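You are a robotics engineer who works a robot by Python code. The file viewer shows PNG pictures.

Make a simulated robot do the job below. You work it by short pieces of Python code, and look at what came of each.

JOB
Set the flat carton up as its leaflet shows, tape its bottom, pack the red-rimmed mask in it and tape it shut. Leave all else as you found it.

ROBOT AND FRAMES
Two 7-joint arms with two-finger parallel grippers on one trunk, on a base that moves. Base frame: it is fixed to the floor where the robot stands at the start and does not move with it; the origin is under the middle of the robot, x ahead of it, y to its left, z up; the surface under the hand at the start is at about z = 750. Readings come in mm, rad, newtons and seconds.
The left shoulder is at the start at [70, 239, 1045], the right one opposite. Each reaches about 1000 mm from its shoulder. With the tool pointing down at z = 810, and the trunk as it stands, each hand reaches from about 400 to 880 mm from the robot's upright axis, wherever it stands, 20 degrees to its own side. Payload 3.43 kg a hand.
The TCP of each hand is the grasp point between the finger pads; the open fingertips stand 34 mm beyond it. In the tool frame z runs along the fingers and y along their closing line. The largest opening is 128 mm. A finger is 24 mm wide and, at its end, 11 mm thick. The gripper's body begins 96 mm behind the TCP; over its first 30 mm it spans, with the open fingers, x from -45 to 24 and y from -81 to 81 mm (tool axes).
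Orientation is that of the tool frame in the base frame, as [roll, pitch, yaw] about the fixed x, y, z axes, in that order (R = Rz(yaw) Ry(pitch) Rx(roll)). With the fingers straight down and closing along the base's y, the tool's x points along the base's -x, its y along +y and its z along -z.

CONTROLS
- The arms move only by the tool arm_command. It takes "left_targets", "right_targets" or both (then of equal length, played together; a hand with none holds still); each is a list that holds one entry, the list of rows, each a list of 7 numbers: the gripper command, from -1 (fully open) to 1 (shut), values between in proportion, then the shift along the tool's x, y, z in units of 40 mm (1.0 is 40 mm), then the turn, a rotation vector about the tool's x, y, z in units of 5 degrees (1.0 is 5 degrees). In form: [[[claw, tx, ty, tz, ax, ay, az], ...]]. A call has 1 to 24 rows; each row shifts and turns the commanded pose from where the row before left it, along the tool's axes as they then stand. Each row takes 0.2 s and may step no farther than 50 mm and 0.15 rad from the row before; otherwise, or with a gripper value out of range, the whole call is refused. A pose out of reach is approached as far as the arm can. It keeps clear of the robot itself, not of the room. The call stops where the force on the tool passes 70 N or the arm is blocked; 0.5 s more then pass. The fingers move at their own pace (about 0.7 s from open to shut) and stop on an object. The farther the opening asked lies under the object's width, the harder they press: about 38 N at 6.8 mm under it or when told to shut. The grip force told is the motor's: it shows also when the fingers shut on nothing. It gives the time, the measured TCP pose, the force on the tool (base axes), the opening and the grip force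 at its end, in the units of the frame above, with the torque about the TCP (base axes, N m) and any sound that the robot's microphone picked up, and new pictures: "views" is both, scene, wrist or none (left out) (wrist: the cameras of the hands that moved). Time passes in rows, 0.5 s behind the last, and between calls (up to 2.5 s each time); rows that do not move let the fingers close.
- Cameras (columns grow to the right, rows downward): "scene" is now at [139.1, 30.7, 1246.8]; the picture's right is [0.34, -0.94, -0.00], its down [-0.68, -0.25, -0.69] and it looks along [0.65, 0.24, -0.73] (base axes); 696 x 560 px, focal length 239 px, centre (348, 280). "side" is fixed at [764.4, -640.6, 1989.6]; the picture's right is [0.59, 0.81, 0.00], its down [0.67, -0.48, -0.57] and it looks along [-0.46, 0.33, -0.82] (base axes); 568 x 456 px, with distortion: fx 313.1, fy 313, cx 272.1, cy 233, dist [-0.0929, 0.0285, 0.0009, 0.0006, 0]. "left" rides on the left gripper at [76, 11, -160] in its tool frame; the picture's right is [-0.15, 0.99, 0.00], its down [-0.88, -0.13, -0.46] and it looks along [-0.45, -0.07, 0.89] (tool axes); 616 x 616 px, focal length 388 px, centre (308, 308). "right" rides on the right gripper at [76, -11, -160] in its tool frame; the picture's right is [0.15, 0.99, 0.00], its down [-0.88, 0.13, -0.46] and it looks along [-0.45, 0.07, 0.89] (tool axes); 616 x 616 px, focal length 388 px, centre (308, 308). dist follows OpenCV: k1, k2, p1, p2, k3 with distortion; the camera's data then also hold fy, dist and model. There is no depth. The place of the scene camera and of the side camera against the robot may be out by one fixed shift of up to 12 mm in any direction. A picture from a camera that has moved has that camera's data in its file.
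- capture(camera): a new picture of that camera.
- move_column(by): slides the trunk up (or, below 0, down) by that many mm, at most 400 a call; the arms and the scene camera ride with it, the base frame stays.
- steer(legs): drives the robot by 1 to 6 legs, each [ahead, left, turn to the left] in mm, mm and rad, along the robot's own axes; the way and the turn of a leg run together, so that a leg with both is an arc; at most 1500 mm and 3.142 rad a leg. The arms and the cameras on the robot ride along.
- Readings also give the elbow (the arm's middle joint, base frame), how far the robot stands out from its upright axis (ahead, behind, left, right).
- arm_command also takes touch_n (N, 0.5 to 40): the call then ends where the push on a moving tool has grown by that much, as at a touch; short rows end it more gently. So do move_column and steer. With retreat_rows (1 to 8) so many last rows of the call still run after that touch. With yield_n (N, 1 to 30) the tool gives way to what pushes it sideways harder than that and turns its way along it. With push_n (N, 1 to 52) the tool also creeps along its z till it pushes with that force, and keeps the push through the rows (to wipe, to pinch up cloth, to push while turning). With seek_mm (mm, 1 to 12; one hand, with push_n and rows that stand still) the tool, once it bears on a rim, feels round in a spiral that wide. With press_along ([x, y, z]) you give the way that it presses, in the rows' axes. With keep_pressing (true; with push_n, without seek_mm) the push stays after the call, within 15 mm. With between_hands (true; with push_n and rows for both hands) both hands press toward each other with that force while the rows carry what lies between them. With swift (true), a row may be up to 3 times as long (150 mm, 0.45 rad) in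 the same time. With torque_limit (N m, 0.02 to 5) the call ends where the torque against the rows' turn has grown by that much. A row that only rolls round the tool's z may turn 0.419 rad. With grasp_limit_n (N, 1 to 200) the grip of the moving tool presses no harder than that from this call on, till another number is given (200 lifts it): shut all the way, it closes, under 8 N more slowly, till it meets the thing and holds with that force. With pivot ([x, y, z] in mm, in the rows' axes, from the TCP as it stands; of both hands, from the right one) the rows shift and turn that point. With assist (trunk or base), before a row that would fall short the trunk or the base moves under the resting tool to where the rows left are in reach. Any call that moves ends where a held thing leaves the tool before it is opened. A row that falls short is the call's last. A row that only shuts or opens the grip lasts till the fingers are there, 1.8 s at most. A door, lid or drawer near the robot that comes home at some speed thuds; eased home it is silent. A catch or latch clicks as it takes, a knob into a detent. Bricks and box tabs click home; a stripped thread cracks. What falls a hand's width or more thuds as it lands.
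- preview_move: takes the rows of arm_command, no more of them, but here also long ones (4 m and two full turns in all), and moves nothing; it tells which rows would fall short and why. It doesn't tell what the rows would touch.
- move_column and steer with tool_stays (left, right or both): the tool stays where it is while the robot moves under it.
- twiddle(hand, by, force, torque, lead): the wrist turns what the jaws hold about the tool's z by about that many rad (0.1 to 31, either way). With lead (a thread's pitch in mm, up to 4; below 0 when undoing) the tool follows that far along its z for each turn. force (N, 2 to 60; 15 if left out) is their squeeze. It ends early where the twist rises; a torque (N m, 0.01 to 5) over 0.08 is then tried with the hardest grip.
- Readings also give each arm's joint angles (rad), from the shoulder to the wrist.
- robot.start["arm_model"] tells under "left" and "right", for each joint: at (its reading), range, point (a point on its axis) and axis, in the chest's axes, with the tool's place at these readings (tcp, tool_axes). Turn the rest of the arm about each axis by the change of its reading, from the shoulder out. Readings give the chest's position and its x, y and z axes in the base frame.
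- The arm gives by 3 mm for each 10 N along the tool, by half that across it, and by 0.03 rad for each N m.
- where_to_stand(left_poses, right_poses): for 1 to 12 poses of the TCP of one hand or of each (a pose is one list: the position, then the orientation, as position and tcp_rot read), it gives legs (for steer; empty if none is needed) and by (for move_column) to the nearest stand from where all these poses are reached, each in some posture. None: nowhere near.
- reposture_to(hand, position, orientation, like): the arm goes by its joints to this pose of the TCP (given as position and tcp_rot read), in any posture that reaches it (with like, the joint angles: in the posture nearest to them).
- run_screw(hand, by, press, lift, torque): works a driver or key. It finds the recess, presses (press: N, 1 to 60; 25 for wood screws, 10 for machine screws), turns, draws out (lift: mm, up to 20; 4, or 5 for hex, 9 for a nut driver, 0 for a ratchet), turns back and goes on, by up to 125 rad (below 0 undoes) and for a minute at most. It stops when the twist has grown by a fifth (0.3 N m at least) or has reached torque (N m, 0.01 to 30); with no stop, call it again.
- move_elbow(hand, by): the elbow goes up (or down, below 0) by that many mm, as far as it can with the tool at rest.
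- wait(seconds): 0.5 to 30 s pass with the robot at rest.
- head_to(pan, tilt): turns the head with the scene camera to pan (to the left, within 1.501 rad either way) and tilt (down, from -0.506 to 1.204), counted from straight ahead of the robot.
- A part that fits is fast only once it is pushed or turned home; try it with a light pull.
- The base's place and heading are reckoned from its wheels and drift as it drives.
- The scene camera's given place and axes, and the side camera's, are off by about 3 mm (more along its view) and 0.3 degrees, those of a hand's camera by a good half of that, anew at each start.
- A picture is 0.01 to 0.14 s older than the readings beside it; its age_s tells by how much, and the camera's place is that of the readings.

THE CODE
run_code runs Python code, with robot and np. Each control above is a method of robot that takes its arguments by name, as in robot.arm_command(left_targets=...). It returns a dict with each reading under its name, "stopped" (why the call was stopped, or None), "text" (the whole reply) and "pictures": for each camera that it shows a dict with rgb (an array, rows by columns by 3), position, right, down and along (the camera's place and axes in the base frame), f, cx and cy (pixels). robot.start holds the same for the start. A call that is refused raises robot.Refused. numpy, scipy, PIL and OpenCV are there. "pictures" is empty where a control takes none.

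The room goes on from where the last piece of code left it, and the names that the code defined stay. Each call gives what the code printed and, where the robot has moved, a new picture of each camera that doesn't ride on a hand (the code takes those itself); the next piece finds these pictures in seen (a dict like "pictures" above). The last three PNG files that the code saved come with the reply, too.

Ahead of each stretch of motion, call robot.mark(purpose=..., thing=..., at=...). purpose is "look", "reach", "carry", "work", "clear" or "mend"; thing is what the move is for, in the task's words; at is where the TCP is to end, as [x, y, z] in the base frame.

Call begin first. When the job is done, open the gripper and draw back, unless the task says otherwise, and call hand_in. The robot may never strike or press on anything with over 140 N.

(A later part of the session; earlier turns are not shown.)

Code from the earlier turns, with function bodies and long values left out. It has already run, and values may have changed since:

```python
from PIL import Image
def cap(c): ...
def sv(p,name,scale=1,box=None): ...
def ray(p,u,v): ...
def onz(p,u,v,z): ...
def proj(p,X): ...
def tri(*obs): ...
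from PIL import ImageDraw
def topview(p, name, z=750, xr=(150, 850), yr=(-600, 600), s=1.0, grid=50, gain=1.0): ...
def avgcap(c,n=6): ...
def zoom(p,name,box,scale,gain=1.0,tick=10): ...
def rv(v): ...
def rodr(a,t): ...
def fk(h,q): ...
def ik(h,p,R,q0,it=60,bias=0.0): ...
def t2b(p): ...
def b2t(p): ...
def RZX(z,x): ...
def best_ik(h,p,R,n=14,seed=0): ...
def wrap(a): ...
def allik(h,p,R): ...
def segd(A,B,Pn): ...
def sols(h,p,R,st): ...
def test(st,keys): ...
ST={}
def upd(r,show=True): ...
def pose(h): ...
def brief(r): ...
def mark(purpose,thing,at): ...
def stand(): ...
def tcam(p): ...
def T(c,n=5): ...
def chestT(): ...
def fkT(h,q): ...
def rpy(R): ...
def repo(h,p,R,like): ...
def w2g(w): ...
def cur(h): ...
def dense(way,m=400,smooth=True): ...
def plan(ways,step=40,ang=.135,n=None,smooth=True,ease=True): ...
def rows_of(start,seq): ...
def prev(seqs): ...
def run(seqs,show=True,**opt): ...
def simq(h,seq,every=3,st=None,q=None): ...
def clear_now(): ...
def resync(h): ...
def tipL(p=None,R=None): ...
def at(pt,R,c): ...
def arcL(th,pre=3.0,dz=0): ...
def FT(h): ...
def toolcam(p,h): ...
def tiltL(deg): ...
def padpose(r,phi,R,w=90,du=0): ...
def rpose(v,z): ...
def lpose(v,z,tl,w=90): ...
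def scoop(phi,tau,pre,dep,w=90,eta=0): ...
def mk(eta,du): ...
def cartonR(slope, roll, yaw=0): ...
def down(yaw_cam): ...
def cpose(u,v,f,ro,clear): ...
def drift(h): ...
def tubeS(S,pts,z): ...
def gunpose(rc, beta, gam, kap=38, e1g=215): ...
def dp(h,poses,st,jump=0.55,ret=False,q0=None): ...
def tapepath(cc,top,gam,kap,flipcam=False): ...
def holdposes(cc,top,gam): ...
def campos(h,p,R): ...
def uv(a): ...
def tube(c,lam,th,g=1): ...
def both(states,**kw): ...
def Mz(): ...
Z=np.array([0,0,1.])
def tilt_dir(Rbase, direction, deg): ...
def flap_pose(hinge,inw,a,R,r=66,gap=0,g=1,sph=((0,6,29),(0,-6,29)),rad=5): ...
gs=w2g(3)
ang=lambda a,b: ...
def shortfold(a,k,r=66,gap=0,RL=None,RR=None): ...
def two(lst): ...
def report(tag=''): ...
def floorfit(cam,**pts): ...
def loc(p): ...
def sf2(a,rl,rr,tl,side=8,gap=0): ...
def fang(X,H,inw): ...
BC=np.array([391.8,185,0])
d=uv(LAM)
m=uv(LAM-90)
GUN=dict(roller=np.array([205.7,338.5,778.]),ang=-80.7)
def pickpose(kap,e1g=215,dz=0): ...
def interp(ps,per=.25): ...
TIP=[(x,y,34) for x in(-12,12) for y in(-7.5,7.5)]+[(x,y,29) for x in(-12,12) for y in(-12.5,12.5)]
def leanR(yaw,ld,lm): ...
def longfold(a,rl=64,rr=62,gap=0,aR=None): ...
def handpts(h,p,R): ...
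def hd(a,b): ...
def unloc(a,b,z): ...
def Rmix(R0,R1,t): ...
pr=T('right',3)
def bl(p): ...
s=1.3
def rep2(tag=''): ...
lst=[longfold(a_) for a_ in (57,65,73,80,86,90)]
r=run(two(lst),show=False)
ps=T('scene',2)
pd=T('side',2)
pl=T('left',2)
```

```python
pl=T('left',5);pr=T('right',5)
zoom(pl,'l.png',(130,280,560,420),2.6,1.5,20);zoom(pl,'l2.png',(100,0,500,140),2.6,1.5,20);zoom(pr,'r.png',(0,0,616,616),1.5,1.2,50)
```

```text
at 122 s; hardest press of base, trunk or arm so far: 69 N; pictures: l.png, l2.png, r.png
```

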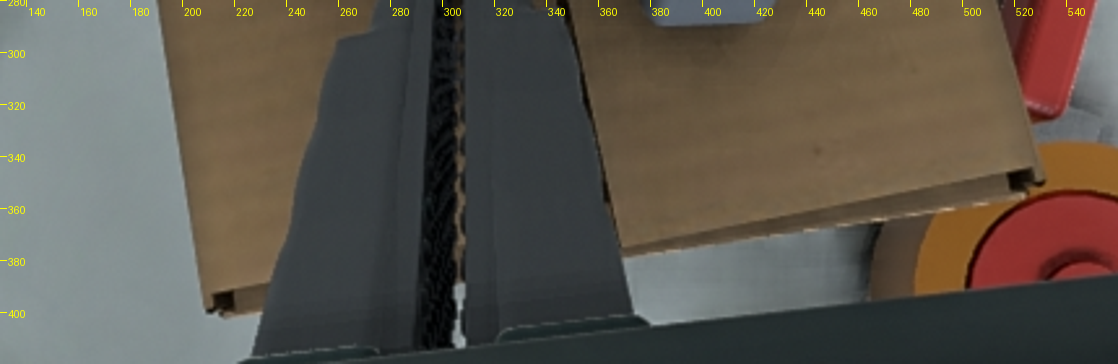

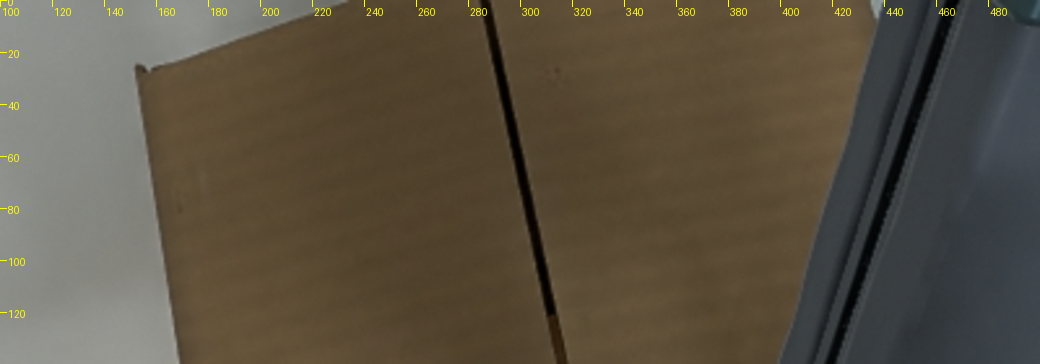

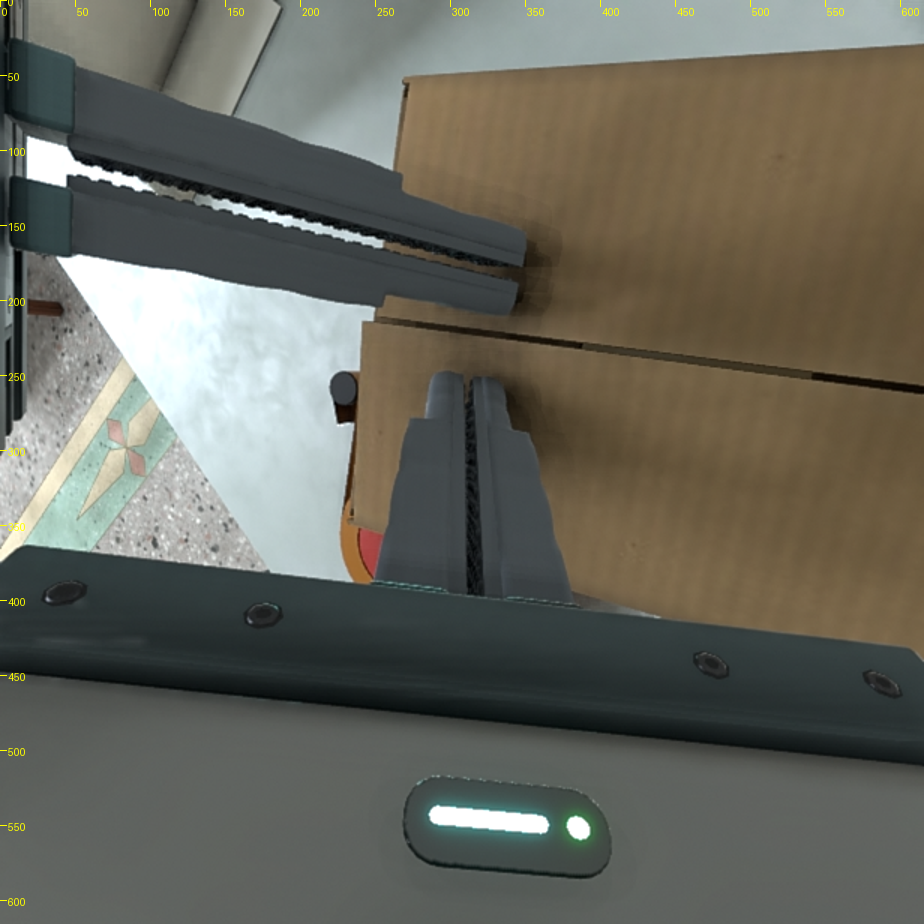

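```python
f=lambda p,u,v,z: bl(onz(p,u,v,z))
print('far-left corner (+d,+m)',f(pl,209,400,946.5),f(pr,269,51,946.5))
print('(+d,-m)',f(pl,531,349,946.5),f(pr,232,349,946.5))
print('(-d,+m)',f(pl,152,25,946.5))
print('seam',f(pl,287,0,954),f(pl,312,121,954),f(pl,363,352,954),f(pr,250,213,954),f(pr,616,259,954))
print('flap ends',f(pr,241,215,954),f(pr,250,211,954))
print(cur('left')[0],bl(cur('left')[0]),bl(pose('left')[0]),bl(cur('right')[0]),bl(pose('right')[0]))
print([ (j['range']) for j in robot.start['arm_model']['left']['joints']] if 'joints' in robot.start['arm_model']['left'] else robot.start['arm_model']['left'])
```

```text
far-left corner (+d,+m) [124.9  88.2 946.5] [123.8  85.  946.5]
(+d,-m) [117.8 -88.1 946.5] [117.2 -89.6 946.5]
(-d,+m) [-118.3  106.3  946.5]
seam [-109.8   16.5  954. ] [-27.3  10.9 954. ] [108.9   0.  954. ] [114.8  -2.1 954. ] [-59.5  11.4 954. ]
flap ends [120.7  -4.3 954. ] [115.  -1. 954.]
[359.6 264.3 984.2] [ 83.1  20.5 984.2] [ 83.6  22.3 988.5] [ 50.6 -29.8 984.9] [ 54.8 -31.4 989.9]
{'at': [1.80066, -0.27279, 1.29085, 1.56399, 1.34251, 1.90607, 1.78041], 'range': [[-1.15192, 2.96706], [-0.40143, 2.56563], [-2.56563, 2.56563], [0.03491, 2.51327], [-2.86234, 2.86234], [-2.00713, 2.00713], [-3.00197, 3.00197]], 'point': [[65.0, 163.0, 0.7], [65.0, 239.2, 0.7], [185.4, 204.5, 29.5], [472.4, 153.9, 107.4], [523.8, 244.4, 150.3], [568.2, 455.8, 226.0], [568.7, 455.8, 171.0]], 'axis': [[0.0, -1.0, -0.0003], [-0.2326, -0.0003, 0.9726], [-0.9366, 0.2695, -0.2239], [-0.2959, -0.2664, 0.9173], [-0.194, -0.9236, -0.3308], [-0.978, 0.2084, -0.0083], [-0.0085, -0.0001, 1.0]], 'slides': [False, False, False, False, False, False, False], 'tcp': [570.2, 455.8, -10.0], 'tool_axes': [[-1.0, 0.0003, -0.0085], [0.0003, 1.0, 0.0001], [0.0085, 0.0001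, -1.0]]}
at 122 s; hardest press of base, trunk or arm so far: 69 N; pictures: none, as the robot has not moved
```

```python
BC=BC-d*0.7+m*8; LAM=130.3; d=uv(LAM); m=uv(LAM-90); print(BC)
def ub(a,b,z): return BC+d*a+m*b+Z*z
def H1pose(dd,mm,z,lean=35,lm=0,g=gs):
    R=RZX(-Z-d*np.tan(np.radians(lean))-m*np.tan(np.radians(lm)),-d)
    return (ub(dd,mm,z)-R@np.array([-12,0,34.]),R,g)   # lower edge of the fingertips at (dd,mm,z)
pL,RL,_=*cur('left'),0
print('now lower edge',bl(pose('left')[0]+pose('left')[1]@np.array([-12,0,34.])),'cmd',bl(pL+RL@np.array([-12,0,34.])))
p,R=pose('right');print([bl(p+R@np.array(t,float)).tolist() for t in TIP[:4]])
for lean in (35,30,25):
    print(lean); simq('left',[H1pose(95,20,950,lean),H1pose(95,0,945,lean)],1)
print(np.round(ST['left_joint angles'],2),b2t(ST['left_elbow']),stand())
clear_now()
```

```text
[398.7 189.1   0. ]
now lower edge [ 73.2  20.2 953.8] cmd [ 73.   18.  949.5]
[[81.4, -38.1, 961.4], [68.1, -38.3, 954.5], [78.3, -14.8, 966.6], [65.0, -15.1, 959.8]]
35
   0 [346. 282. 985.] [1.31, 0.66, -2.0, 1.96, -2.6, 0.72, 1.05] m0.26 E [ 225.  683. 1334.] W [ 259.  385. 1178.] cl211 
   1 [331. 269. 980.] [1.3, 0.62, -2.02, 1.98, -2.66, 0.75, 1.12] m0.20 E [ 229.  672. 1329.] W [ 243.  372. 1173.] cl214 
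30
   0 [348. 280. 985.] [1.34, 0.62, -2.0, 1.93, -2.44, 0.77, 0.95] m0.42 E [ 235.  669. 1343.] W [ 272.  370. 1190.] cl226 
   1 [333. 267. 980.] [1.34, 0.59, -2.02, 1.96, -2.5, 0.79, 1.03] m0.37 E [ 239.  657. 1339.] W [ 257.  357. 1185.] cl228 
25
   0 [350. 277. 986.] [1.37, 0.58, -1.99, 1.9, -2.29, 0.82, 0.87] m0.57 E [ 245.  653. 1352.] W [ 286.  353. 1200.] cl240 
   1 [335. 264. 981.] [1.36, 0.55, -2.01, 1.92, -2.34, 0.84, 0.94] m0.52 E [ 248.  641. 1347.] W [ 270.  340. 1195.] cl242 
[ 1.3  0.6 -2.   1.9 -2.5  0.7  1. ] [ 234.2  670.3 1343. ] (np.float64(-234.91723451232988), np.float64(249.84847994150175), np.float64(-0.09589280275926285), np.float64(1439.8))
leaflet clearance left 279.0 220.0
at 122 s; hardest press of base, trunk or arm so far: 69 N; pictures: none, as the robot has not moved
```

```python
pR,RR_=cur('right')
mark('work','long bottom flaps of the carton',H1pose(95,0,945,32)[0])
s1=plan({'left':[H1pose(95,18,949,32)],'right':[(pR-d*18-Z*8+m*1.5,RR_,gs)]},n=4)
G44=w2g(44)
s2={'left':[H1pose(95,18-18*t,949-2*t,32,g=w2g(3+41*t)) for t in (.2,.4,.6,.8,1,1)],'right':[s1['right'][-1]]*6}
r=run({h:s1[h]+s2[h] for h in s1},show=False); rep2(r['stopped']); print(ST['left_gripper_width'],ST['left_joint angles'])
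pl=T('left',3);pr=T('right',3)
zoom(pl,'l.png',(0,0,616,616),1.4,1.3,50);zoom(pr,'r.png',(0,0,616,616),1.4,1.2,50)
```

```text
None left tip [ 86.    1.3 957.5] F(d,m,z) [-0.7  3.6  3.4] || right tip [ 54.6 -24.6 954.1] F(d,m,z) [ 5.8 -1.9 11. ]
44.9 [1.312, 0.6, -1.991, 1.99, -2.569, 0.822, 1.063]
at 125 s; hardest press of base, trunk or arm so far: 69 N; pictures: scene, side, l.png, r.png
```

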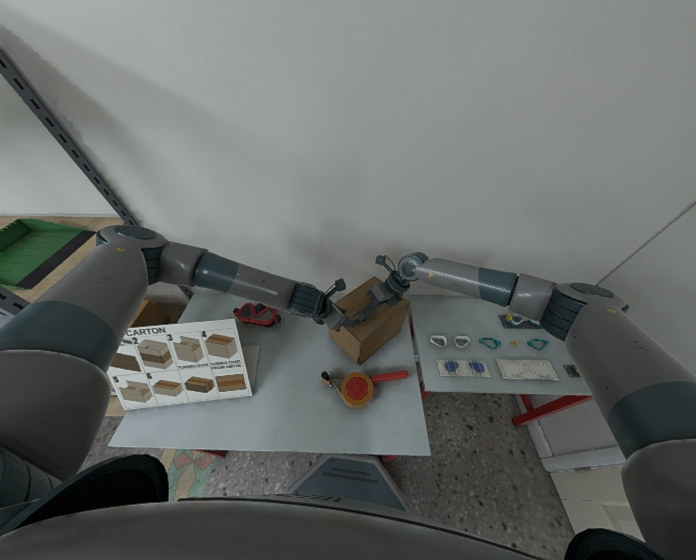

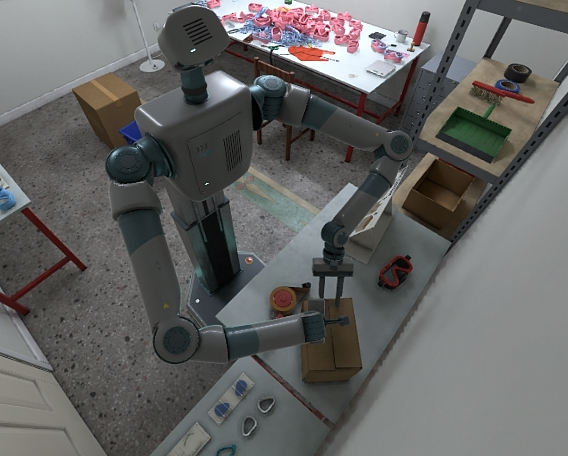

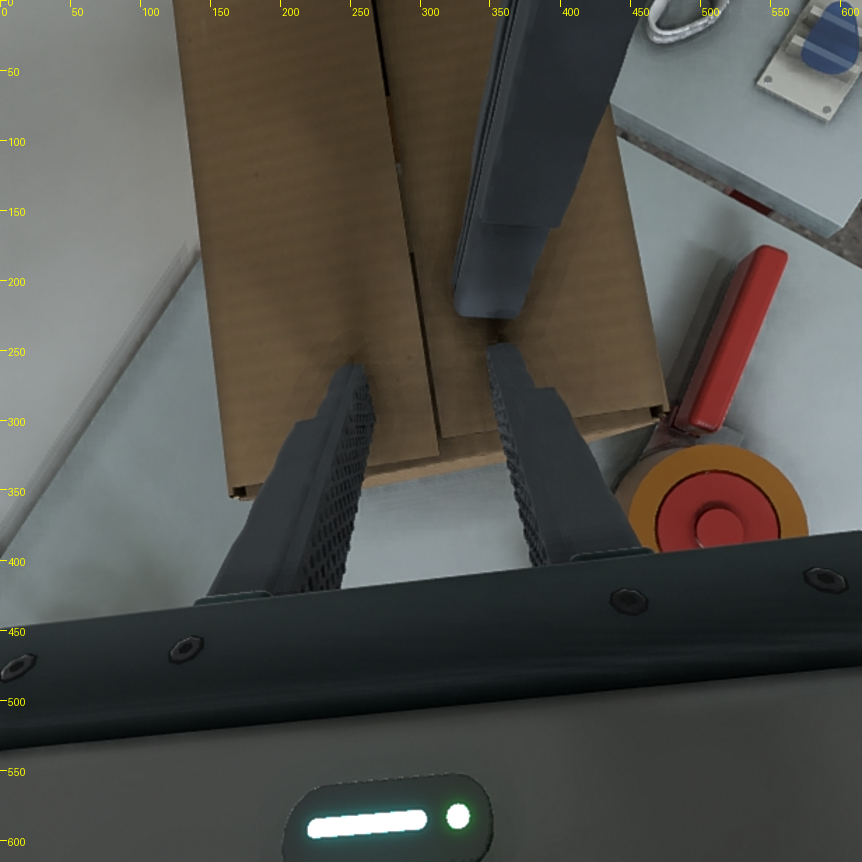

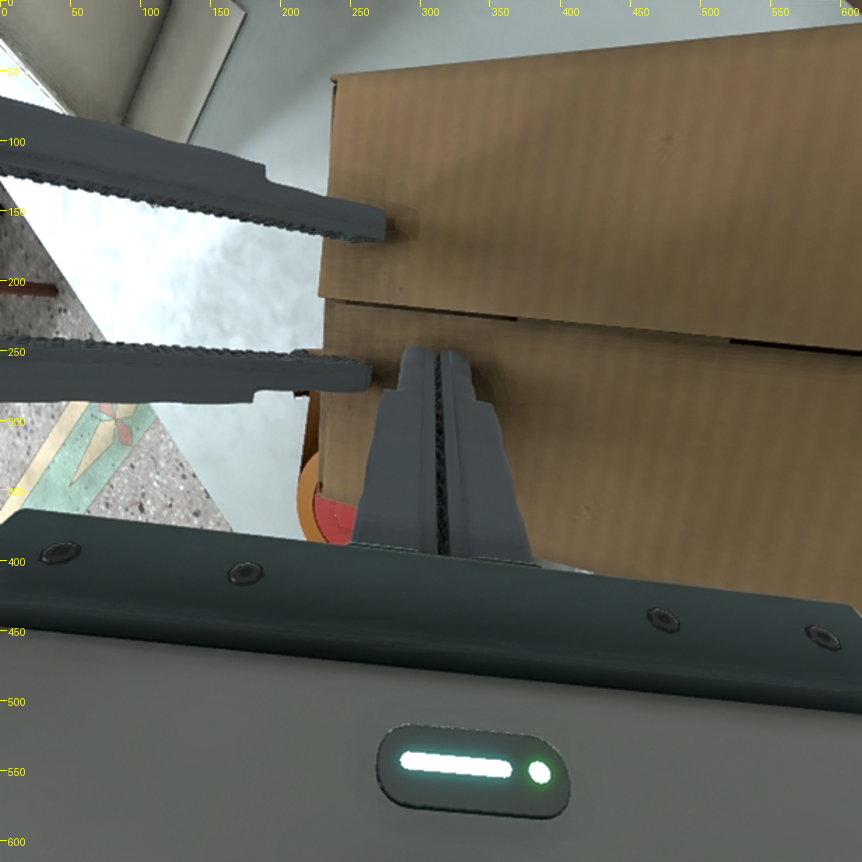

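```python
pk,Rk=pickpose(30); pa=pk-Rk[:,2]*300; print(pk,pa)
qa=simq('right',[(pa,Rk,0),(pk-Rk[:,2]*150,Rk,0),(pk,Rk,0)],1,q=[0.9,0.68,-1.35,1.95,1.25,-1.2,2.2])
print('taping')
tp=tapepath(BC[:2],950,180-LAM,30)
simq('right',[(p,R,1) for p,R in tp],1,q=[0.99,0.78,-1.26,1.61,1.21,-0.42,0.11])
print('retreat options')
def jl(h,q0,q1,n=11):
    P=[fkT(h,np.array(q0)*(1-t)+np.array(q1)*t) for t in np.linspace(0,1,n)]
    a_,b_=P[0][0],P[-1][0]
    dev=max(np.linalg.norm(p[0]-(a_+(b_-a_)*np.clip((p[0]-a_)@(b_-a_)/max((b_-a_)@(b_-a_),1),0,1))) for p in P)
    return P,dev
qA=simq('right',[(pa,Rk,0)],1,q=[0.9,0.68,-1.35,1.95,1.25,-1.2,2.2])
pR,RR_=cur('right')
for pt,RR2 in [((290,20,1120),RR_),((330,40,1150),RZX([.25,.6,-.7],[.8,.3,.5])),((350,60,1180),RZX([.4,.7,-.5],[.6,.2,.7]))]:
    s=plan({'right':[(pR+Z*40-m*5,RR_,gs),(np.array(pt,float),RR2,0)]})
    q0=simq('right',s['right'],20)
    P,dev=jl('right',q0,qA); print('dev',dev,[np.round(p[0]).tolist() for p in P[::2]])
```

```text
[211.8 121.6 786. ] [ 236.1  -26.4 1045.8]
   0 [ 236.  -26. 1046.] [0.94, 1.0, -1.25, 1.9, 1.64, -1.19, 2.07] m0.61 E [  -3. -356. 1296.] W [ 255. -143. 1250.] cl471 
   1 [224.  48. 916.] [0.8, 0.81, -1.38, 1.77, 1.44, -1.0, 2.11] m0.75 E [  22. -303. 1223.] W [ 243.  -69. 1120.] cl398 
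   2 [212. 122. 786.] [0.67, 0.57, -1.45, 1.47, 1.33, -0.84, 2.05] m0.95 E [  33. -220. 1147.] W [231.   5. 990.] cl322 
taping
   0 [ 517.   37. 1109.] [1.04, 0.73, -1.29, 1.5, 1.49, -0.43, -0.19] m1.02 E [  87. -283. 1275.] W [ 372. -108. 1226.] cl450 
   1 [ 503.   54. 1164.] [1.11, 0.76, -1.3, 1.67, 1.15, -0.5, 0.15] m0.84 E [  89. -295. 1301.] W [ 350.  -81. 1282.] cl476 
   2 [ 468.   95. 1179.] [1.04, 0.74, -1.23, 1.87, 0.75, -0.67, 0.39] m0.64 E [  87. -286. 1279.] W [ 304.  -28. 1296.] cl454 
   3 [ 411.  162. 1177.] [0.96, 0.63, -1.23, 2.09, 0.37, -0.95, 0.55] m0.43 E [  97. -250. 1241.] W [ 234.   55. 1290.] cl416 
   4 [ 344.  241. 1165.] [0.9, 0.44, -1.37, 2.22, 0.03, -1.3, 0.56] m0.29 E [ 118. -177. 1197.] W [ 152.  151. 1270.] cl372 
   5 [ 283.  313. 1149.] [0.85, 0.23, -1.54, 2.23, -0.23, -1.56, 0.5] m0.29 E [ 126.  -88. 1161.] W [  80.  236. 1242.] cl336 
   6 [ 228.  378. 1132.] [0.78, 0.03, -1.68, 2.14, -0.43, -1.73, 0.43] m0.28 E [ 114.   -3. 1133.] W [  17.  311. 1214.] cl308 
   7 [ 215.  393. 1105.] [0.76, -0.0, -1.75, 2.07, -0.49, -1.73, 0.46] m0.28 E [ 106.   11. 1125.] W [   3.  328. 1184.] cl300 
   8 [ 215.  393. 1065.] [0.72, 0.02, -1.8, 1.99, -0.53, -1.66, 0.52] m0.35 E [  94.    4. 1114.] W [   3.  328. 1144.] cl289 
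   9 [ 238.  366. 1089.] [0.81, 0.11, -1.72, 2.11, -0.35, -1.59, 0.67] m0.41 E [ 120.  -38. 1142.] W [  37.  287. 1184.] cl317 
   10 [ 263.  337. 1103.] [0.88, 0.23, -1.66, 2.17, -0.18, -1.46, 0.83] m0.34 E [ 134.  -89. 1170.] W [  76.  242. 1211.] cl345 
retreat options
   0 [ 236.  -26. 1046.] [0.94, 1.0, -1.25, 1.9, 1.64, -1.19, 2.07] m0.61 E [  -3. -356. 1296.] W [ 255. -143. 1250.] cl471 
   0 [349. 195. 996.] [1.15, 0.44, -1.57, 1.49, -1.51, 0.99, 0.2] m0.85 E [ 166. -182. 1278.] W [ 369.   76. 1198.] cl453 
   7 [ 290.   20. 1120.] [1.21, 0.89, -1.39, 1.84, -1.38, 1.21, 0.13] m0.67 E [  64. -331. 1343.] W [ 309.  -99. 1323.] cl518 
dev 217.40644126456908 [[288.0, 21.0, 1121.0], [311.0, 114.0, 1224.0], [401.0, 91.0, 1287.0], [461.0, 12.0, 1224.0], [400.0, -34.0, 1098.0], [234.0, -25.0, 1047.0]]
   0 [349. 195. 995.] [1.15, 0.44, -1.57, 1.49, -1.51, 0.99, 0.2] m0.85 E [ 166. -182. 1278.] W [ 369.   76. 1198.] cl453 
   7 [ 330.   40. 1150.] [1.16, 0.97, -1.35, 1.97, -1.57, 0.83, 0.29] m0.54 E [  33. -351. 1340.] W [ 268. -108. 1323.] cl515 
dev 160.91441977530667 [[327.0, 41.0, 1151.0], [341.0, 99.0, 1242.0], [414.0, 60.0, 1283.0], [455.0, -15.0, 1210.0], [388.0, -49.0, 1090.0], [234.0, -25.0, 1047.0]]
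   0 [349. 195. 996.] [1.15, 0.45, -1.57, 1.5, -1.51, 0.99, 0.2] m0.85 E [ 165. -183. 1278.] W [ 368.   76. 1198.] cl453 
   7 [ 350.   60. 1180.] [1.08, 0.99, -1.32, 2.01, -1.61, 0.54, 0.15] m0.50 E [  16. -357. 1327.] W [ 250. -114. 1304.] cl502 
dev 146.8818584888105 [[347.0, 62.0, 1181.0], [370.0, 81.0, 1256.0], [432.0, 27.0, 1269.0], [452.0, -40.0, 1186.0], [377.0, -59.0, 1077.0], [234.0, -25.0, 1047.0]]
at 125 s; hardest press of base, trunk or arm so far: 69 N; pictures: none, as the robot has not moved
```

```python
pR,RR_=cur('right')
RB=RZX([.25,.6,-.7],[.8,.3,.5]); G60=w2g(60)
s=plan({'right':[(pR+Z*35-d*8-m*6,RR_,gs),(np.array([335,90,1100.]),Rmix(RR_,RB,.5),(gs+G60)/2),(np.array([310,0,1160.]),RB,G60)]},step=36)
hold=H1pose(95,0,939,32,g=G44)
s={'right':[(pR+d*2+Z*3,RR_,gs)]+s['right']}
s['left']=[H1pose(95,0,942,32,g=G44)]+[hold]*(len(s['right'])-1)
print([hd(a_,b_) for a_,b_ in zip(s['left'],s['right'])])
prev(s)
mark('reach','tape gun',pk)
r=run(s); rep2()
pl=T('left',3);pr=T('right',3);ps=T('scene',3)
zoom(pl,'l.png',(0,0,616,616),1.4,1.3,50);zoom(pr,'r.png',(0,0,616,616),1.4,1.2,50);zoom(ps,'s1.png',(280,230,480,430),4,1.3)
```

```text
[52, 50, 47, 72, 106, 135, 147, 167, 192, 206]
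rows 10 | every row is in reach
t 127.1 stopped: None
  left [331.  266.8 983.3] z [0.35, -0.4, -0.85] x [0.55, -0.65, 0.53] F [-3.4  3.5 17.2] T [-0.02, 0.08, 0.05] w 44.5 g 0.3 
     q [1.32, 0.6, -2.01, 1.98, -2.58, 0.8, 1.08] E [ 234.  664. 1335.]
  right [ 307.2    1.3 1163.7] z [0.26, 0.62, -0.74] x [0.8, 0.28, 0.53] F [ 0.3  0.1 -0.1] T [0.01, 0.03, -0.03] w 60.4 g 0.1 
     q [1.21, 1.08, -1.41, 2.03, -1.48, 0.81, 0.21] E [  -7. -377. 1364.]
   left joints allow a turn about the tool's z of: [4.712, -3.491] | right joints allow a turn about the tool's z of: [2.793, -3.142] | hardest press of base, trunk or arm so far: 69 N | stops so far: 1
   err right [-2.8  1.3  3.7] [-0.006, -0.001, -0.003]
   err left [-1.2 -0.8  9.1] [-0.001, -0.006, 0.002]
 left tip [ 84.8  -1.3 954.5] F(d,m,z) [ 4.8 -0.4 17.2] || right tip [ -73.7 -170.7 1138.7] F(d,m,z) [-0.1  0.3 -0.1]
at 127 s; hardest press of base, trunk or arm so far: 69 N; pictures: scene, side, l.png, r.png, s1.png
```

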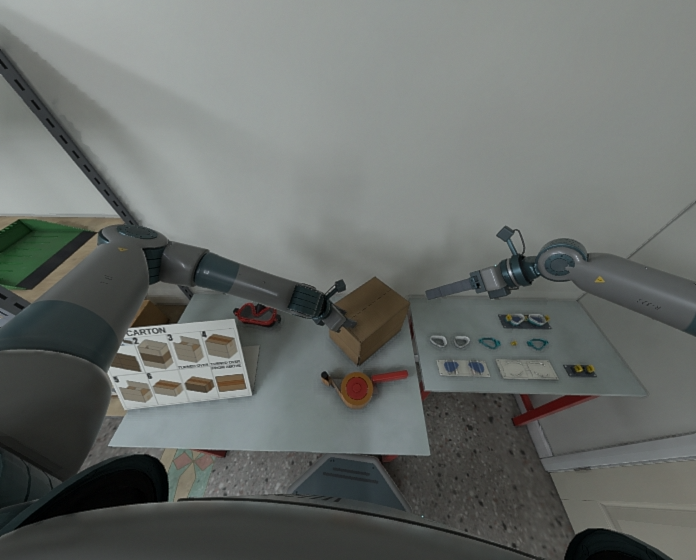

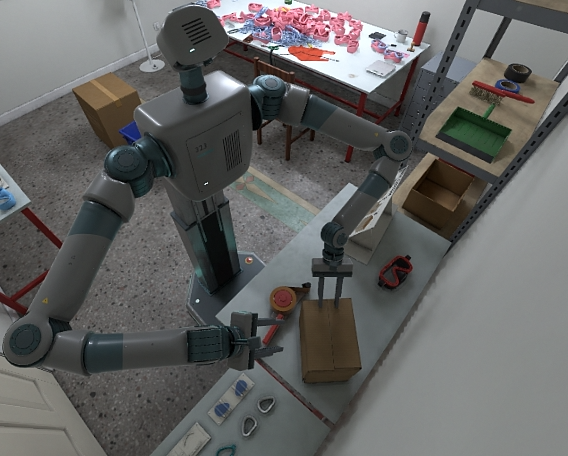

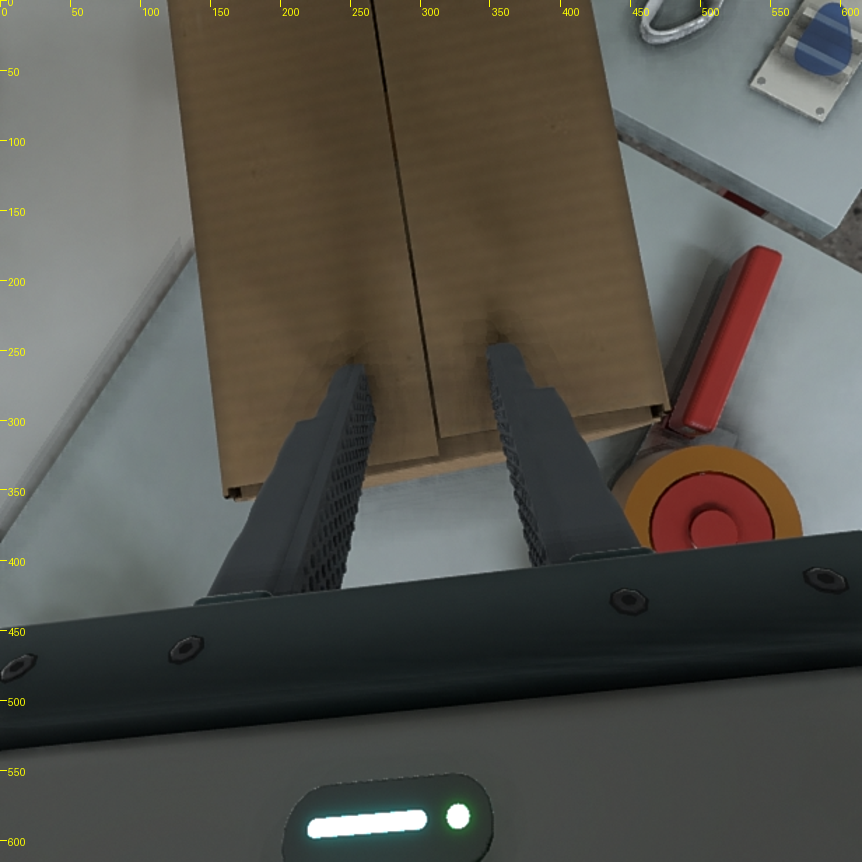

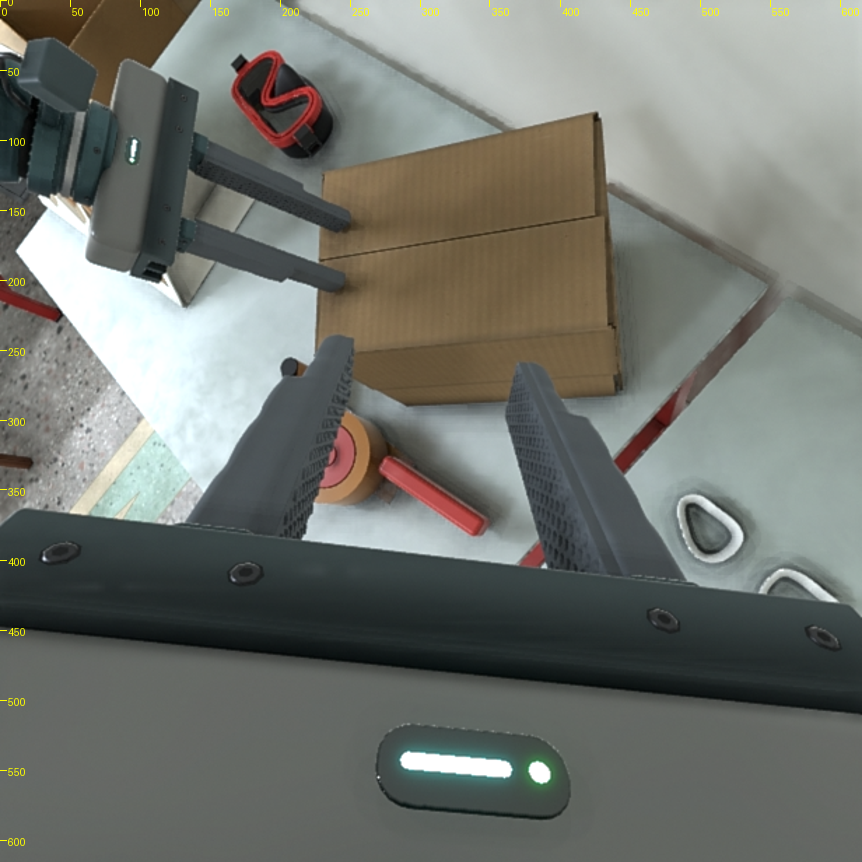

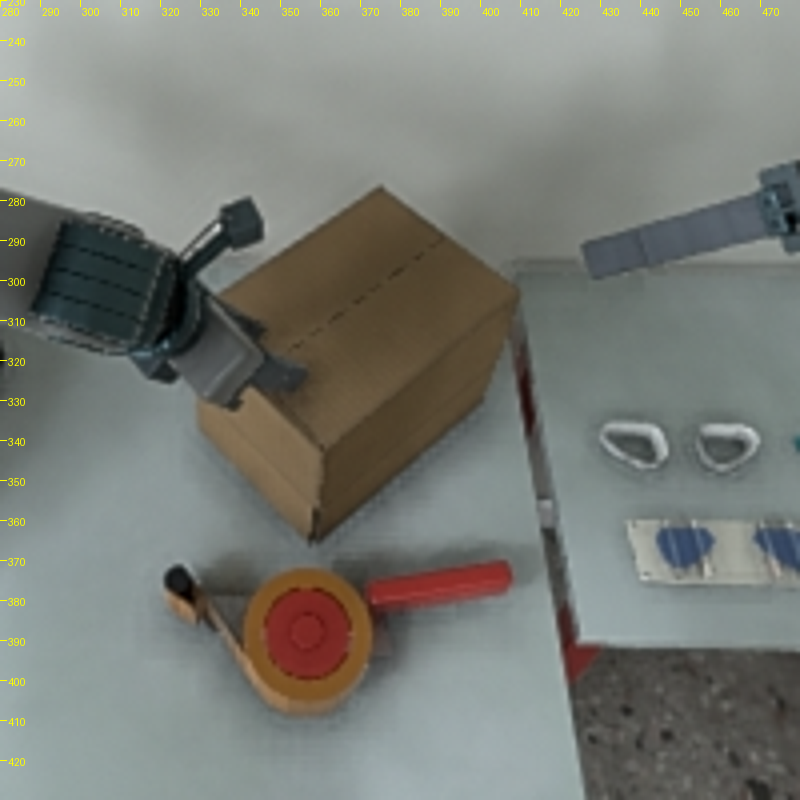

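```python
pr=T('right',6);pl=T('left',5)
zoom(pr,'r.png',(400,65,470,295),4,1.2,10);zoom(pr,'r2.png',(210,110,280,270),5.5,1.2,10);zoom(pl,'l.png',(150,270,490,370),3.2,1.5,20)
```

```text
at 127 s; hardest press of base, trunk or arm so far: 69 N; pictures: r.png, r2.png, l.png
```

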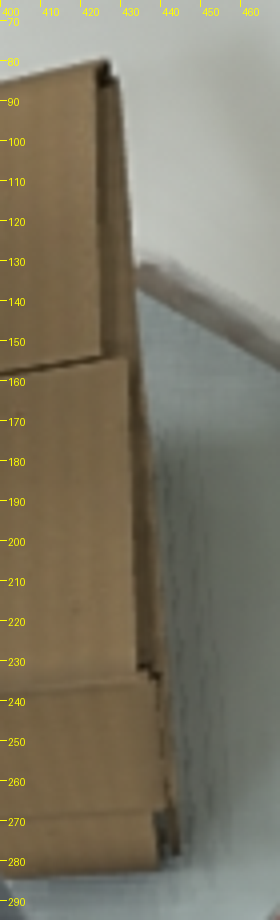

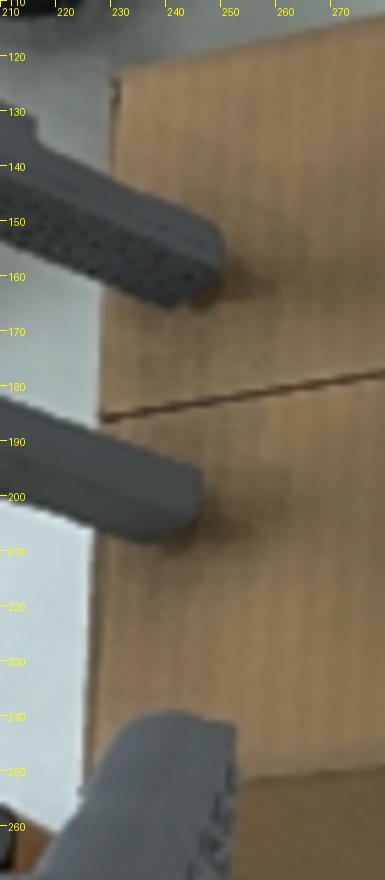

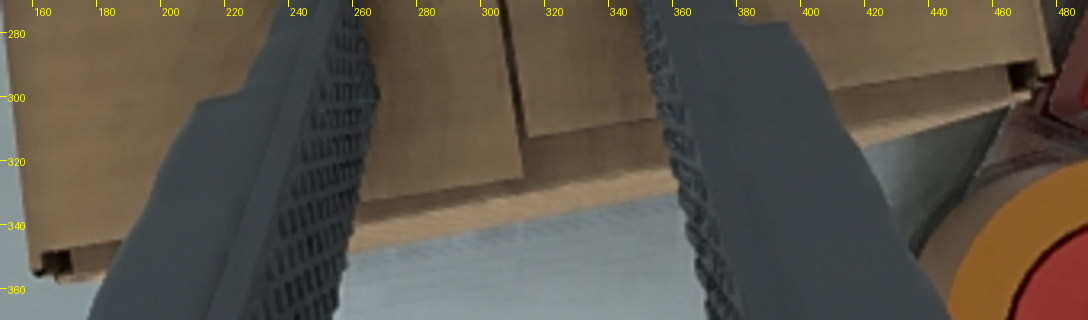

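```python
print('R seam ends',f(pr,425.5,154,948),f(pr,431.5,154.5,948),f(pr,228.5,185.5,948))
print('R corners',f(pr,427,80,946),f(pr,438,235,945),f(pr,230.5,123.5,947),f(pr,225,254,946))
print('R end wall edge',f(pr,429.5,85,944),f(pr,439.5,234,944))
print('L corners',f(pl,160.5,355,946),f(pl,479,293,946),'seam',f(pl,313,325.5,948),f(pl,315,312.5,948),f(pl,266.5,0,948),'end edge',f(pl,168,357.5,944),f(pl,472,300,944),f(pl,310,335,944))
print('L sides',f(pl,120,0,947),f(pl,422,0,947))
print('bottom corner',f(pr,439,282,750.5), 'lower crease',f(pr,438,267,835))
```

```text
R seam ends [-120.6    2.4  948. ] [-126.4    0.9  948. ] [110.8  -3.  948. ]
R corners [-121.6   89.5  946. ] [-132.5  -84.4  945. ] [117.8  83.5 947. ] [107.4 -90.1 946. ]
R end wall edge [-124.1   84.5  944. ] [-133.8  -83.1  944. ]
L corners [120.   87.7 946. ] [108.3 -89.7 946. ] seam [114.5   0.3 948. ] [107.6  -1.7 948. ] [-79.2   3.8 948. ] end edge [121.9  84.4 944. ] [111.4 -86.3 944. ] [119.3   2.8 944. ]
L sides [-98.1  93.2 947. ] [-62.4 -84.7 947. ]
bottom corner [-127.4  -82.3  750.5] lower crease [-128.8  -84.5  835. ]
at 127 s; hardest press of base, trunk or arm so far: 69 N; pictures: none, as the robot has not moved
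```

```python
BC=BC-d*6.3+m*0.8; LAM=131.5; d=uv(LAM); m=uv(LAM-90); print(BC)
pa=pk-Rk[:,2]*320
qA=simq('right',[(pa,Rk,0)],1,q=[1.0,1.02,-1.28,1.92,1.64,-1.2,2.07])
P,dev=jl('right',ST['right_joint angles'],qA); print('dev',dev,[np.round(p[0]).tolist() for p in P[::2]])
mark('reach','tape gun',pk)
r=repo('right',pa,Rk,qA); resync('right'); rep2()
pr=T('right',6);ps=T('scene',3)
zoom(pr,'r.png',(0,0,616,616),1.5,1.1,50)
```

```text
[403.4 184.8   0. ]
   0 [ 238.  -36. 1063.] [0.96, 1.02, -1.24, 1.91, 1.67, -1.21, 2.06] m0.60 E [  -6. -362. 1307.] W [ 257. -153. 1268.] cl482 
dev 172.83877783066984 [[303.0, 2.0, 1166.0], [332.0, 62.0, 1259.0], [409.0, 24.0, 1296.0], [449.0, -46.0, 1223.0], [383.0, -68.0, 1105.0], [235.0, -34.0, 1064.0]]
t 133.2 stopped: None
  left [331.  266.8 983.3] z [0.35, -0.4, -0.85] x [0.55, -0.65, 0.53] F [-3.   3.1 17.4] T [-0.01, 0.04, -0.03] w 44.5 g 1.1 
     q [1.32, 0.6, -2.01, 1.98, -2.57, 0.8, 1.08] E [ 234.  664. 1335.]
  right [ 238.   -36.9 1063.1] z [-0.08, 0.5, -0.86] x [-0.14, 0.85, 0.5] F [-0.3 -0.   0.7] T [-0.01, 0.04, -0.02] w 60.4 g 0.1 
     q [0.95, 1.02, -1.22, 1.92, 1.67, -1.22, 2.06] E [  -8. -355. 1304.]
   hardest press of base, trunk or arm so far: 69 N | stops so far: 1
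 left tip [ 91.2  -0.1 954.5] F(d,m,z) [ 4.3 -0.2 17.4] || right tip [ -42.  -261.6 1033.7] F(d,m,z) [ 0.2 -0.3  0.7]
at 133 s; hardest press of base, trunk or arm so far: 69 N; pictures: scene, side, r.png
```

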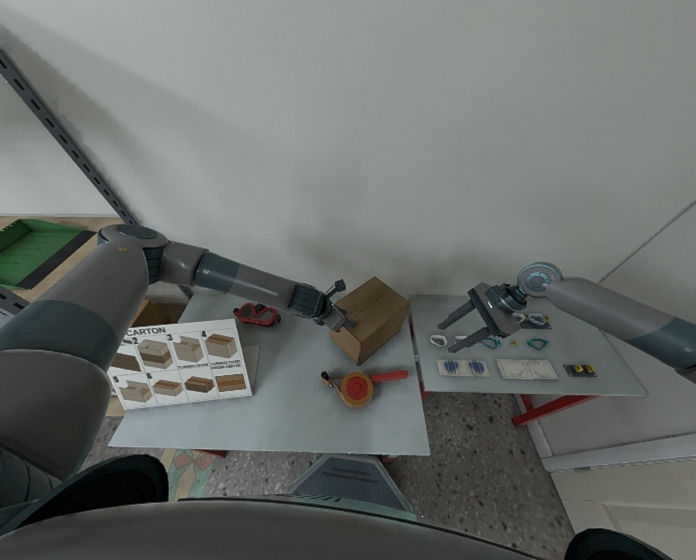

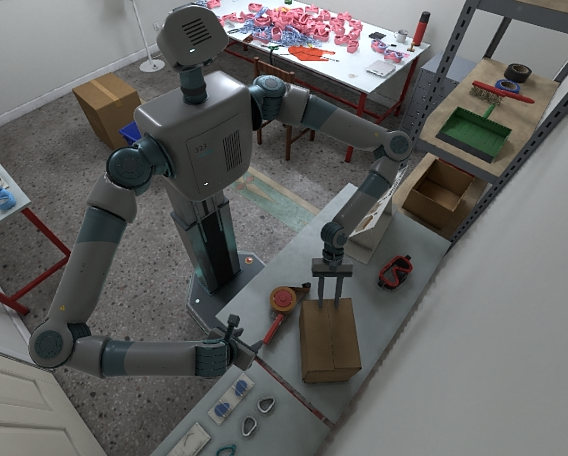

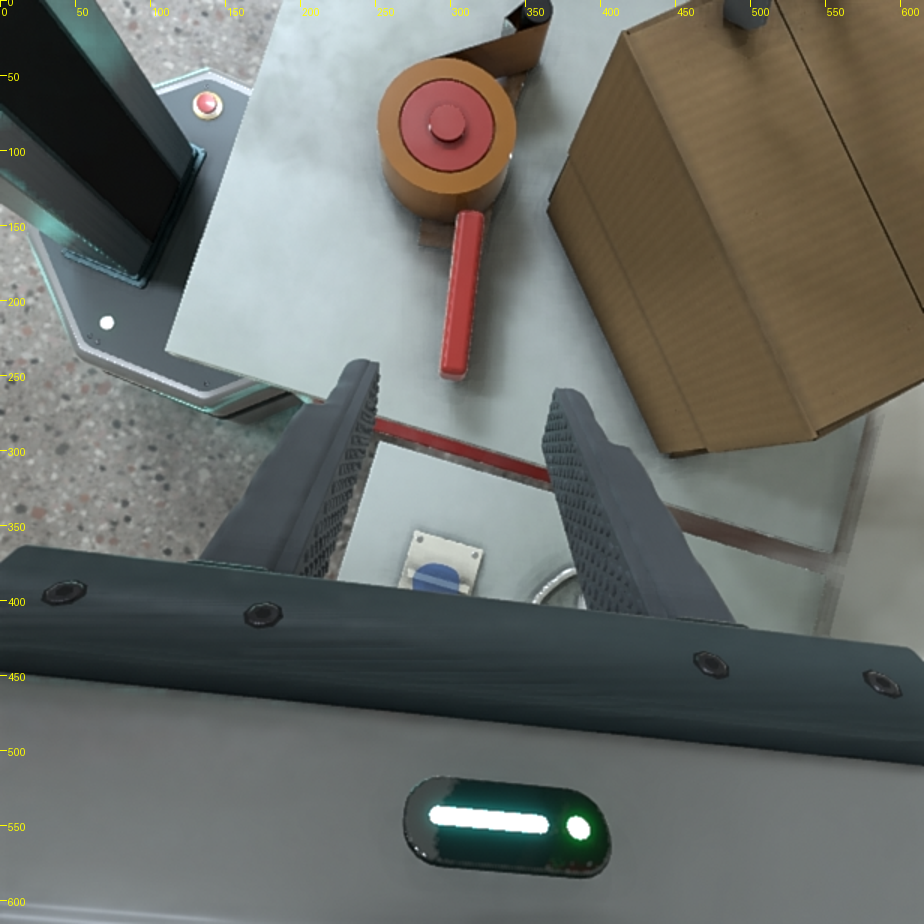

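```python
print(GUN)
PR1=pr
def gp(e1_,e2_,z): return np.array([*(GUN['roller']+uv(GUN['ang'])*e1_+uv(GUN['ang']-90)*e2_)[:2],z])
def overlay(p,name,box,scale,lines,gain=1.2,tick=20):
    zoom(p,name,box,scale,gain,tick); I=Image.open(name); D_=ImageDraw.Draw(I)
    for L_ in lines:
        pts=[(np.array(proj(p,x))[:2]-box[:2])*scale for x in L_]
        if len(pts)==1: x,y=pts[0]; D_.ellipse([x-3,y-3,x+3,y+3],outline=(0,255,255))
        else: D_.line([tuple(x) for x in pts],fill=(0,255,0))
    I.save(name)
circ=lambda c1,c2,r_,z:[gp(c1+r_*np.cos(t),c2+r_*np.sin(t),z) for t in np.linspace(0,2*np.pi,40)]
lines=[circ(0,0,12,802),circ(0,0,12,754),circ(106,58,54,803),[gp(165,18,795),gp(295,18,795),gp(295,40,795),gp(165,40,795),gp(165,18,795)],[gp(215,29,795)],[gp(12,25.3,802)]]
overlay(pr,'r.png',(230,0,390,270),4,lines)
zoom(pr,'r2.png',(230,0,390,180),5.5,1.4,20)
pd=T('side',6); zoom(pd,'s2.png',(255,270,325,350),11,1.5,10)
```

```text
{'roller': array([205.7, 338.5, 778. ]), 'ang': -80.7}
at 133 s; hardest press of base, trunk or arm so far: 69 N; pictures: r.png, r2.png, s2.png
```

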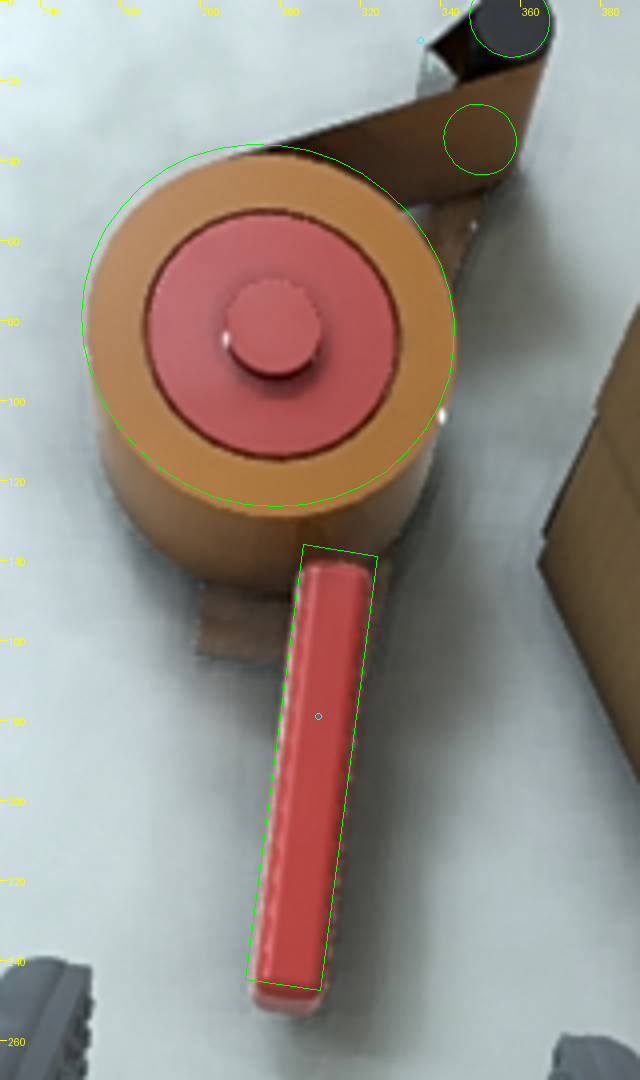

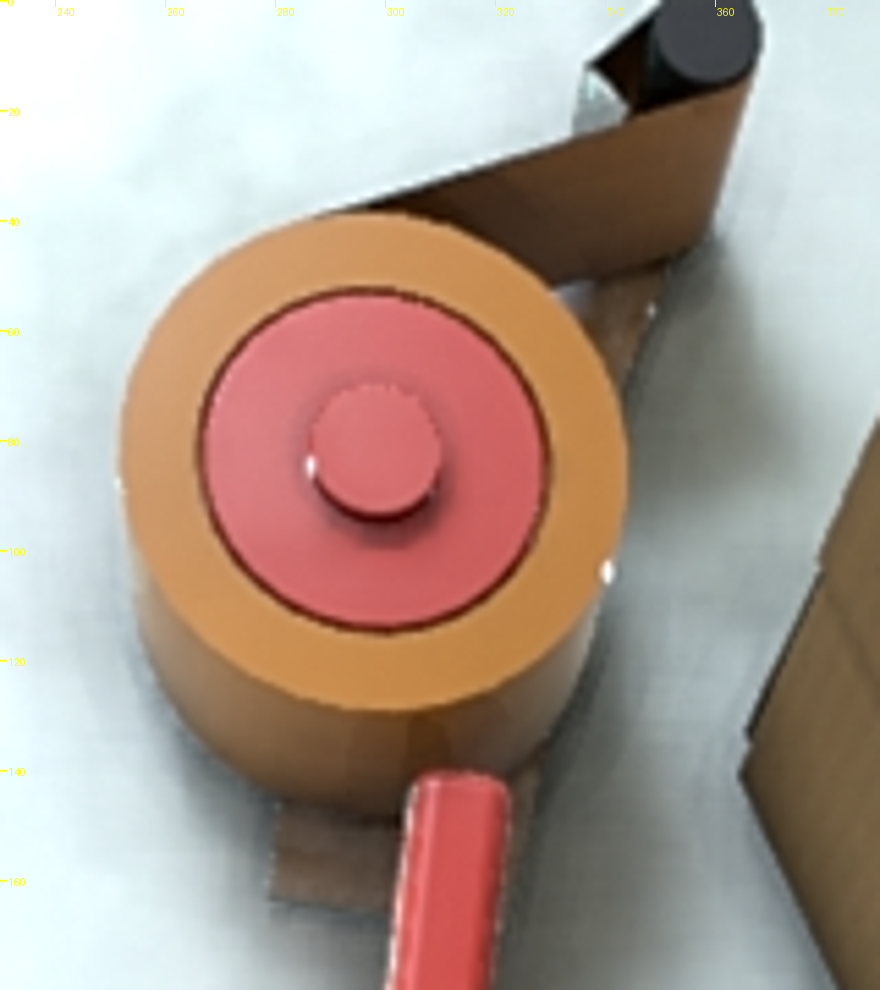

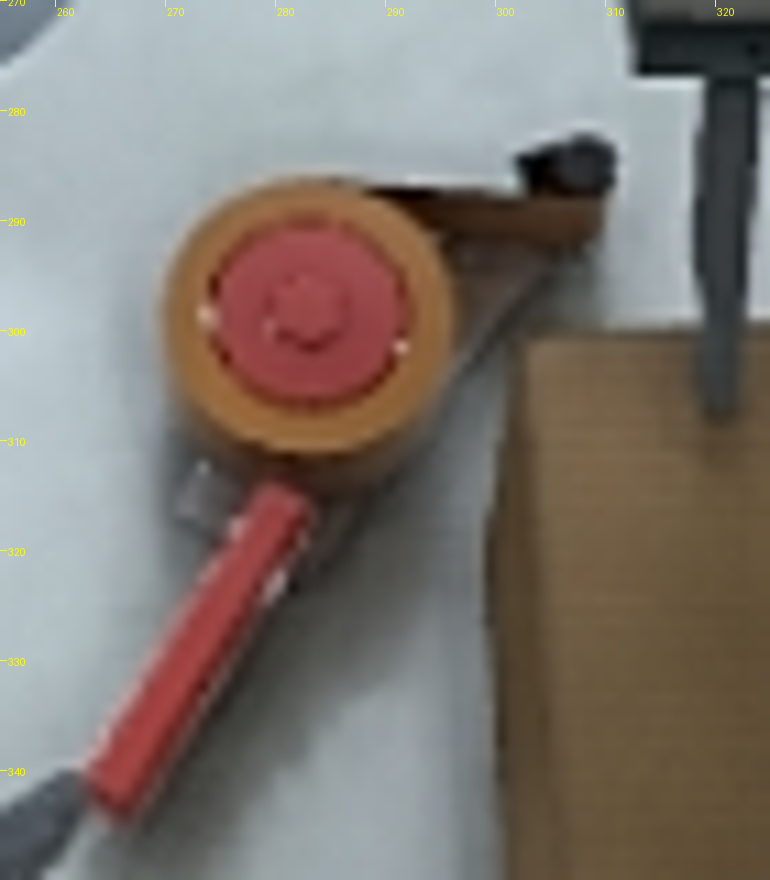

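```python
def gl(p): q=np.array(p)-GUN['roller']; return np.array([q@uv(GUN['ang']),q@uv(GUN['ang']-90),p[2]]).round(1)
print('plate end',gl(onz(pr,279,164,754)),gl(onz(pr,299,166,754)),'plate side',gl(onz(pr,327.5,140,754)),gl(onz(pr,350,52,754)))
print('handle',gl(onz(pr,313.7,141,795)),gl(onz(pr,302,246,795)),'roller',gl(onz(pr,358.5,6,802)),'roll',gl(onz(pr,297.7,83.5,802)))
E1G=203
pk,Rk=pickpose(30,E1G,3); Rk=rv([0,0,np.radians(.6)])@Rk
print(pk,min((pk+Rk@np.array([x,0,34.]))[2] for x in(-12,12)))
G50=w2g(52)
s=plan({'right':[(pk-Rk[:,2]*45,Rk,G50)]},step=45)
prev(s)
r=run(s)
pr=T('right',6)
lines=[circ(0,0,12,802),circ(106,58,54,803),[gp(165,18,795),gp(295,18,795),gp(295,40,795),gp(165,40,795),gp(165,18,795)],[gp(E1G,29,795)]]
overlay(pr,'r.png',(0,0,616,450),1.8,lines,1.1,50)
```

```text
plate end [185.6  68.8 754. ] [184.1  43.4 754. ] plate side [144.5  11.6 754. ] [ 23.   -2.8 754. ]
handle [169.1  30.1 795. ] [294.4  27.7 795. ] roller [  1.5  -1.5 802. ] roll [108.1  57.4 802. ]
[209.9 133.5 789. ] 753.555136271329
rows 8 | every row is in reach
t 135.2 stopped: None
  left [331.3 267.  983.3] z [0.35, -0.4, -0.85] x [0.55, -0.64, 0.53] F [-2.4  2.5 16.5] T [-0.02, 0.06, 0.03] w 44.5 g 0.8 
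     q [1.32, 0.6, -2.01, 1.98, -2.57, 0.8, 1.08] E [ 234.  664. 1335.]
  right [212.5 109.8 827.7] z [-0.08, 0.49, -0.87] x [-0.14, 0.85, 0.5] F [ 0.7 -0.4  0.2] T [-0.01, 0.02, 0.0] w 53.4 g 0.1 
     q [0.67, 0.64, -1.38, 1.61, 1.3, -0.93, 2.11] E [  26. -244. 1162.]
   right joints allow a turn about the tool's z of: [0.873, -5.061] | hardest press of base, trunk or arm so far: 69 N | stops so far: 1
   err right [-1.2 -1.5 -0.3] [0.0, -0.004, -0.008]
at 135 s; hardest press of base, trunk or arm so far: 69 N; pictures: scene, side, r.png
```

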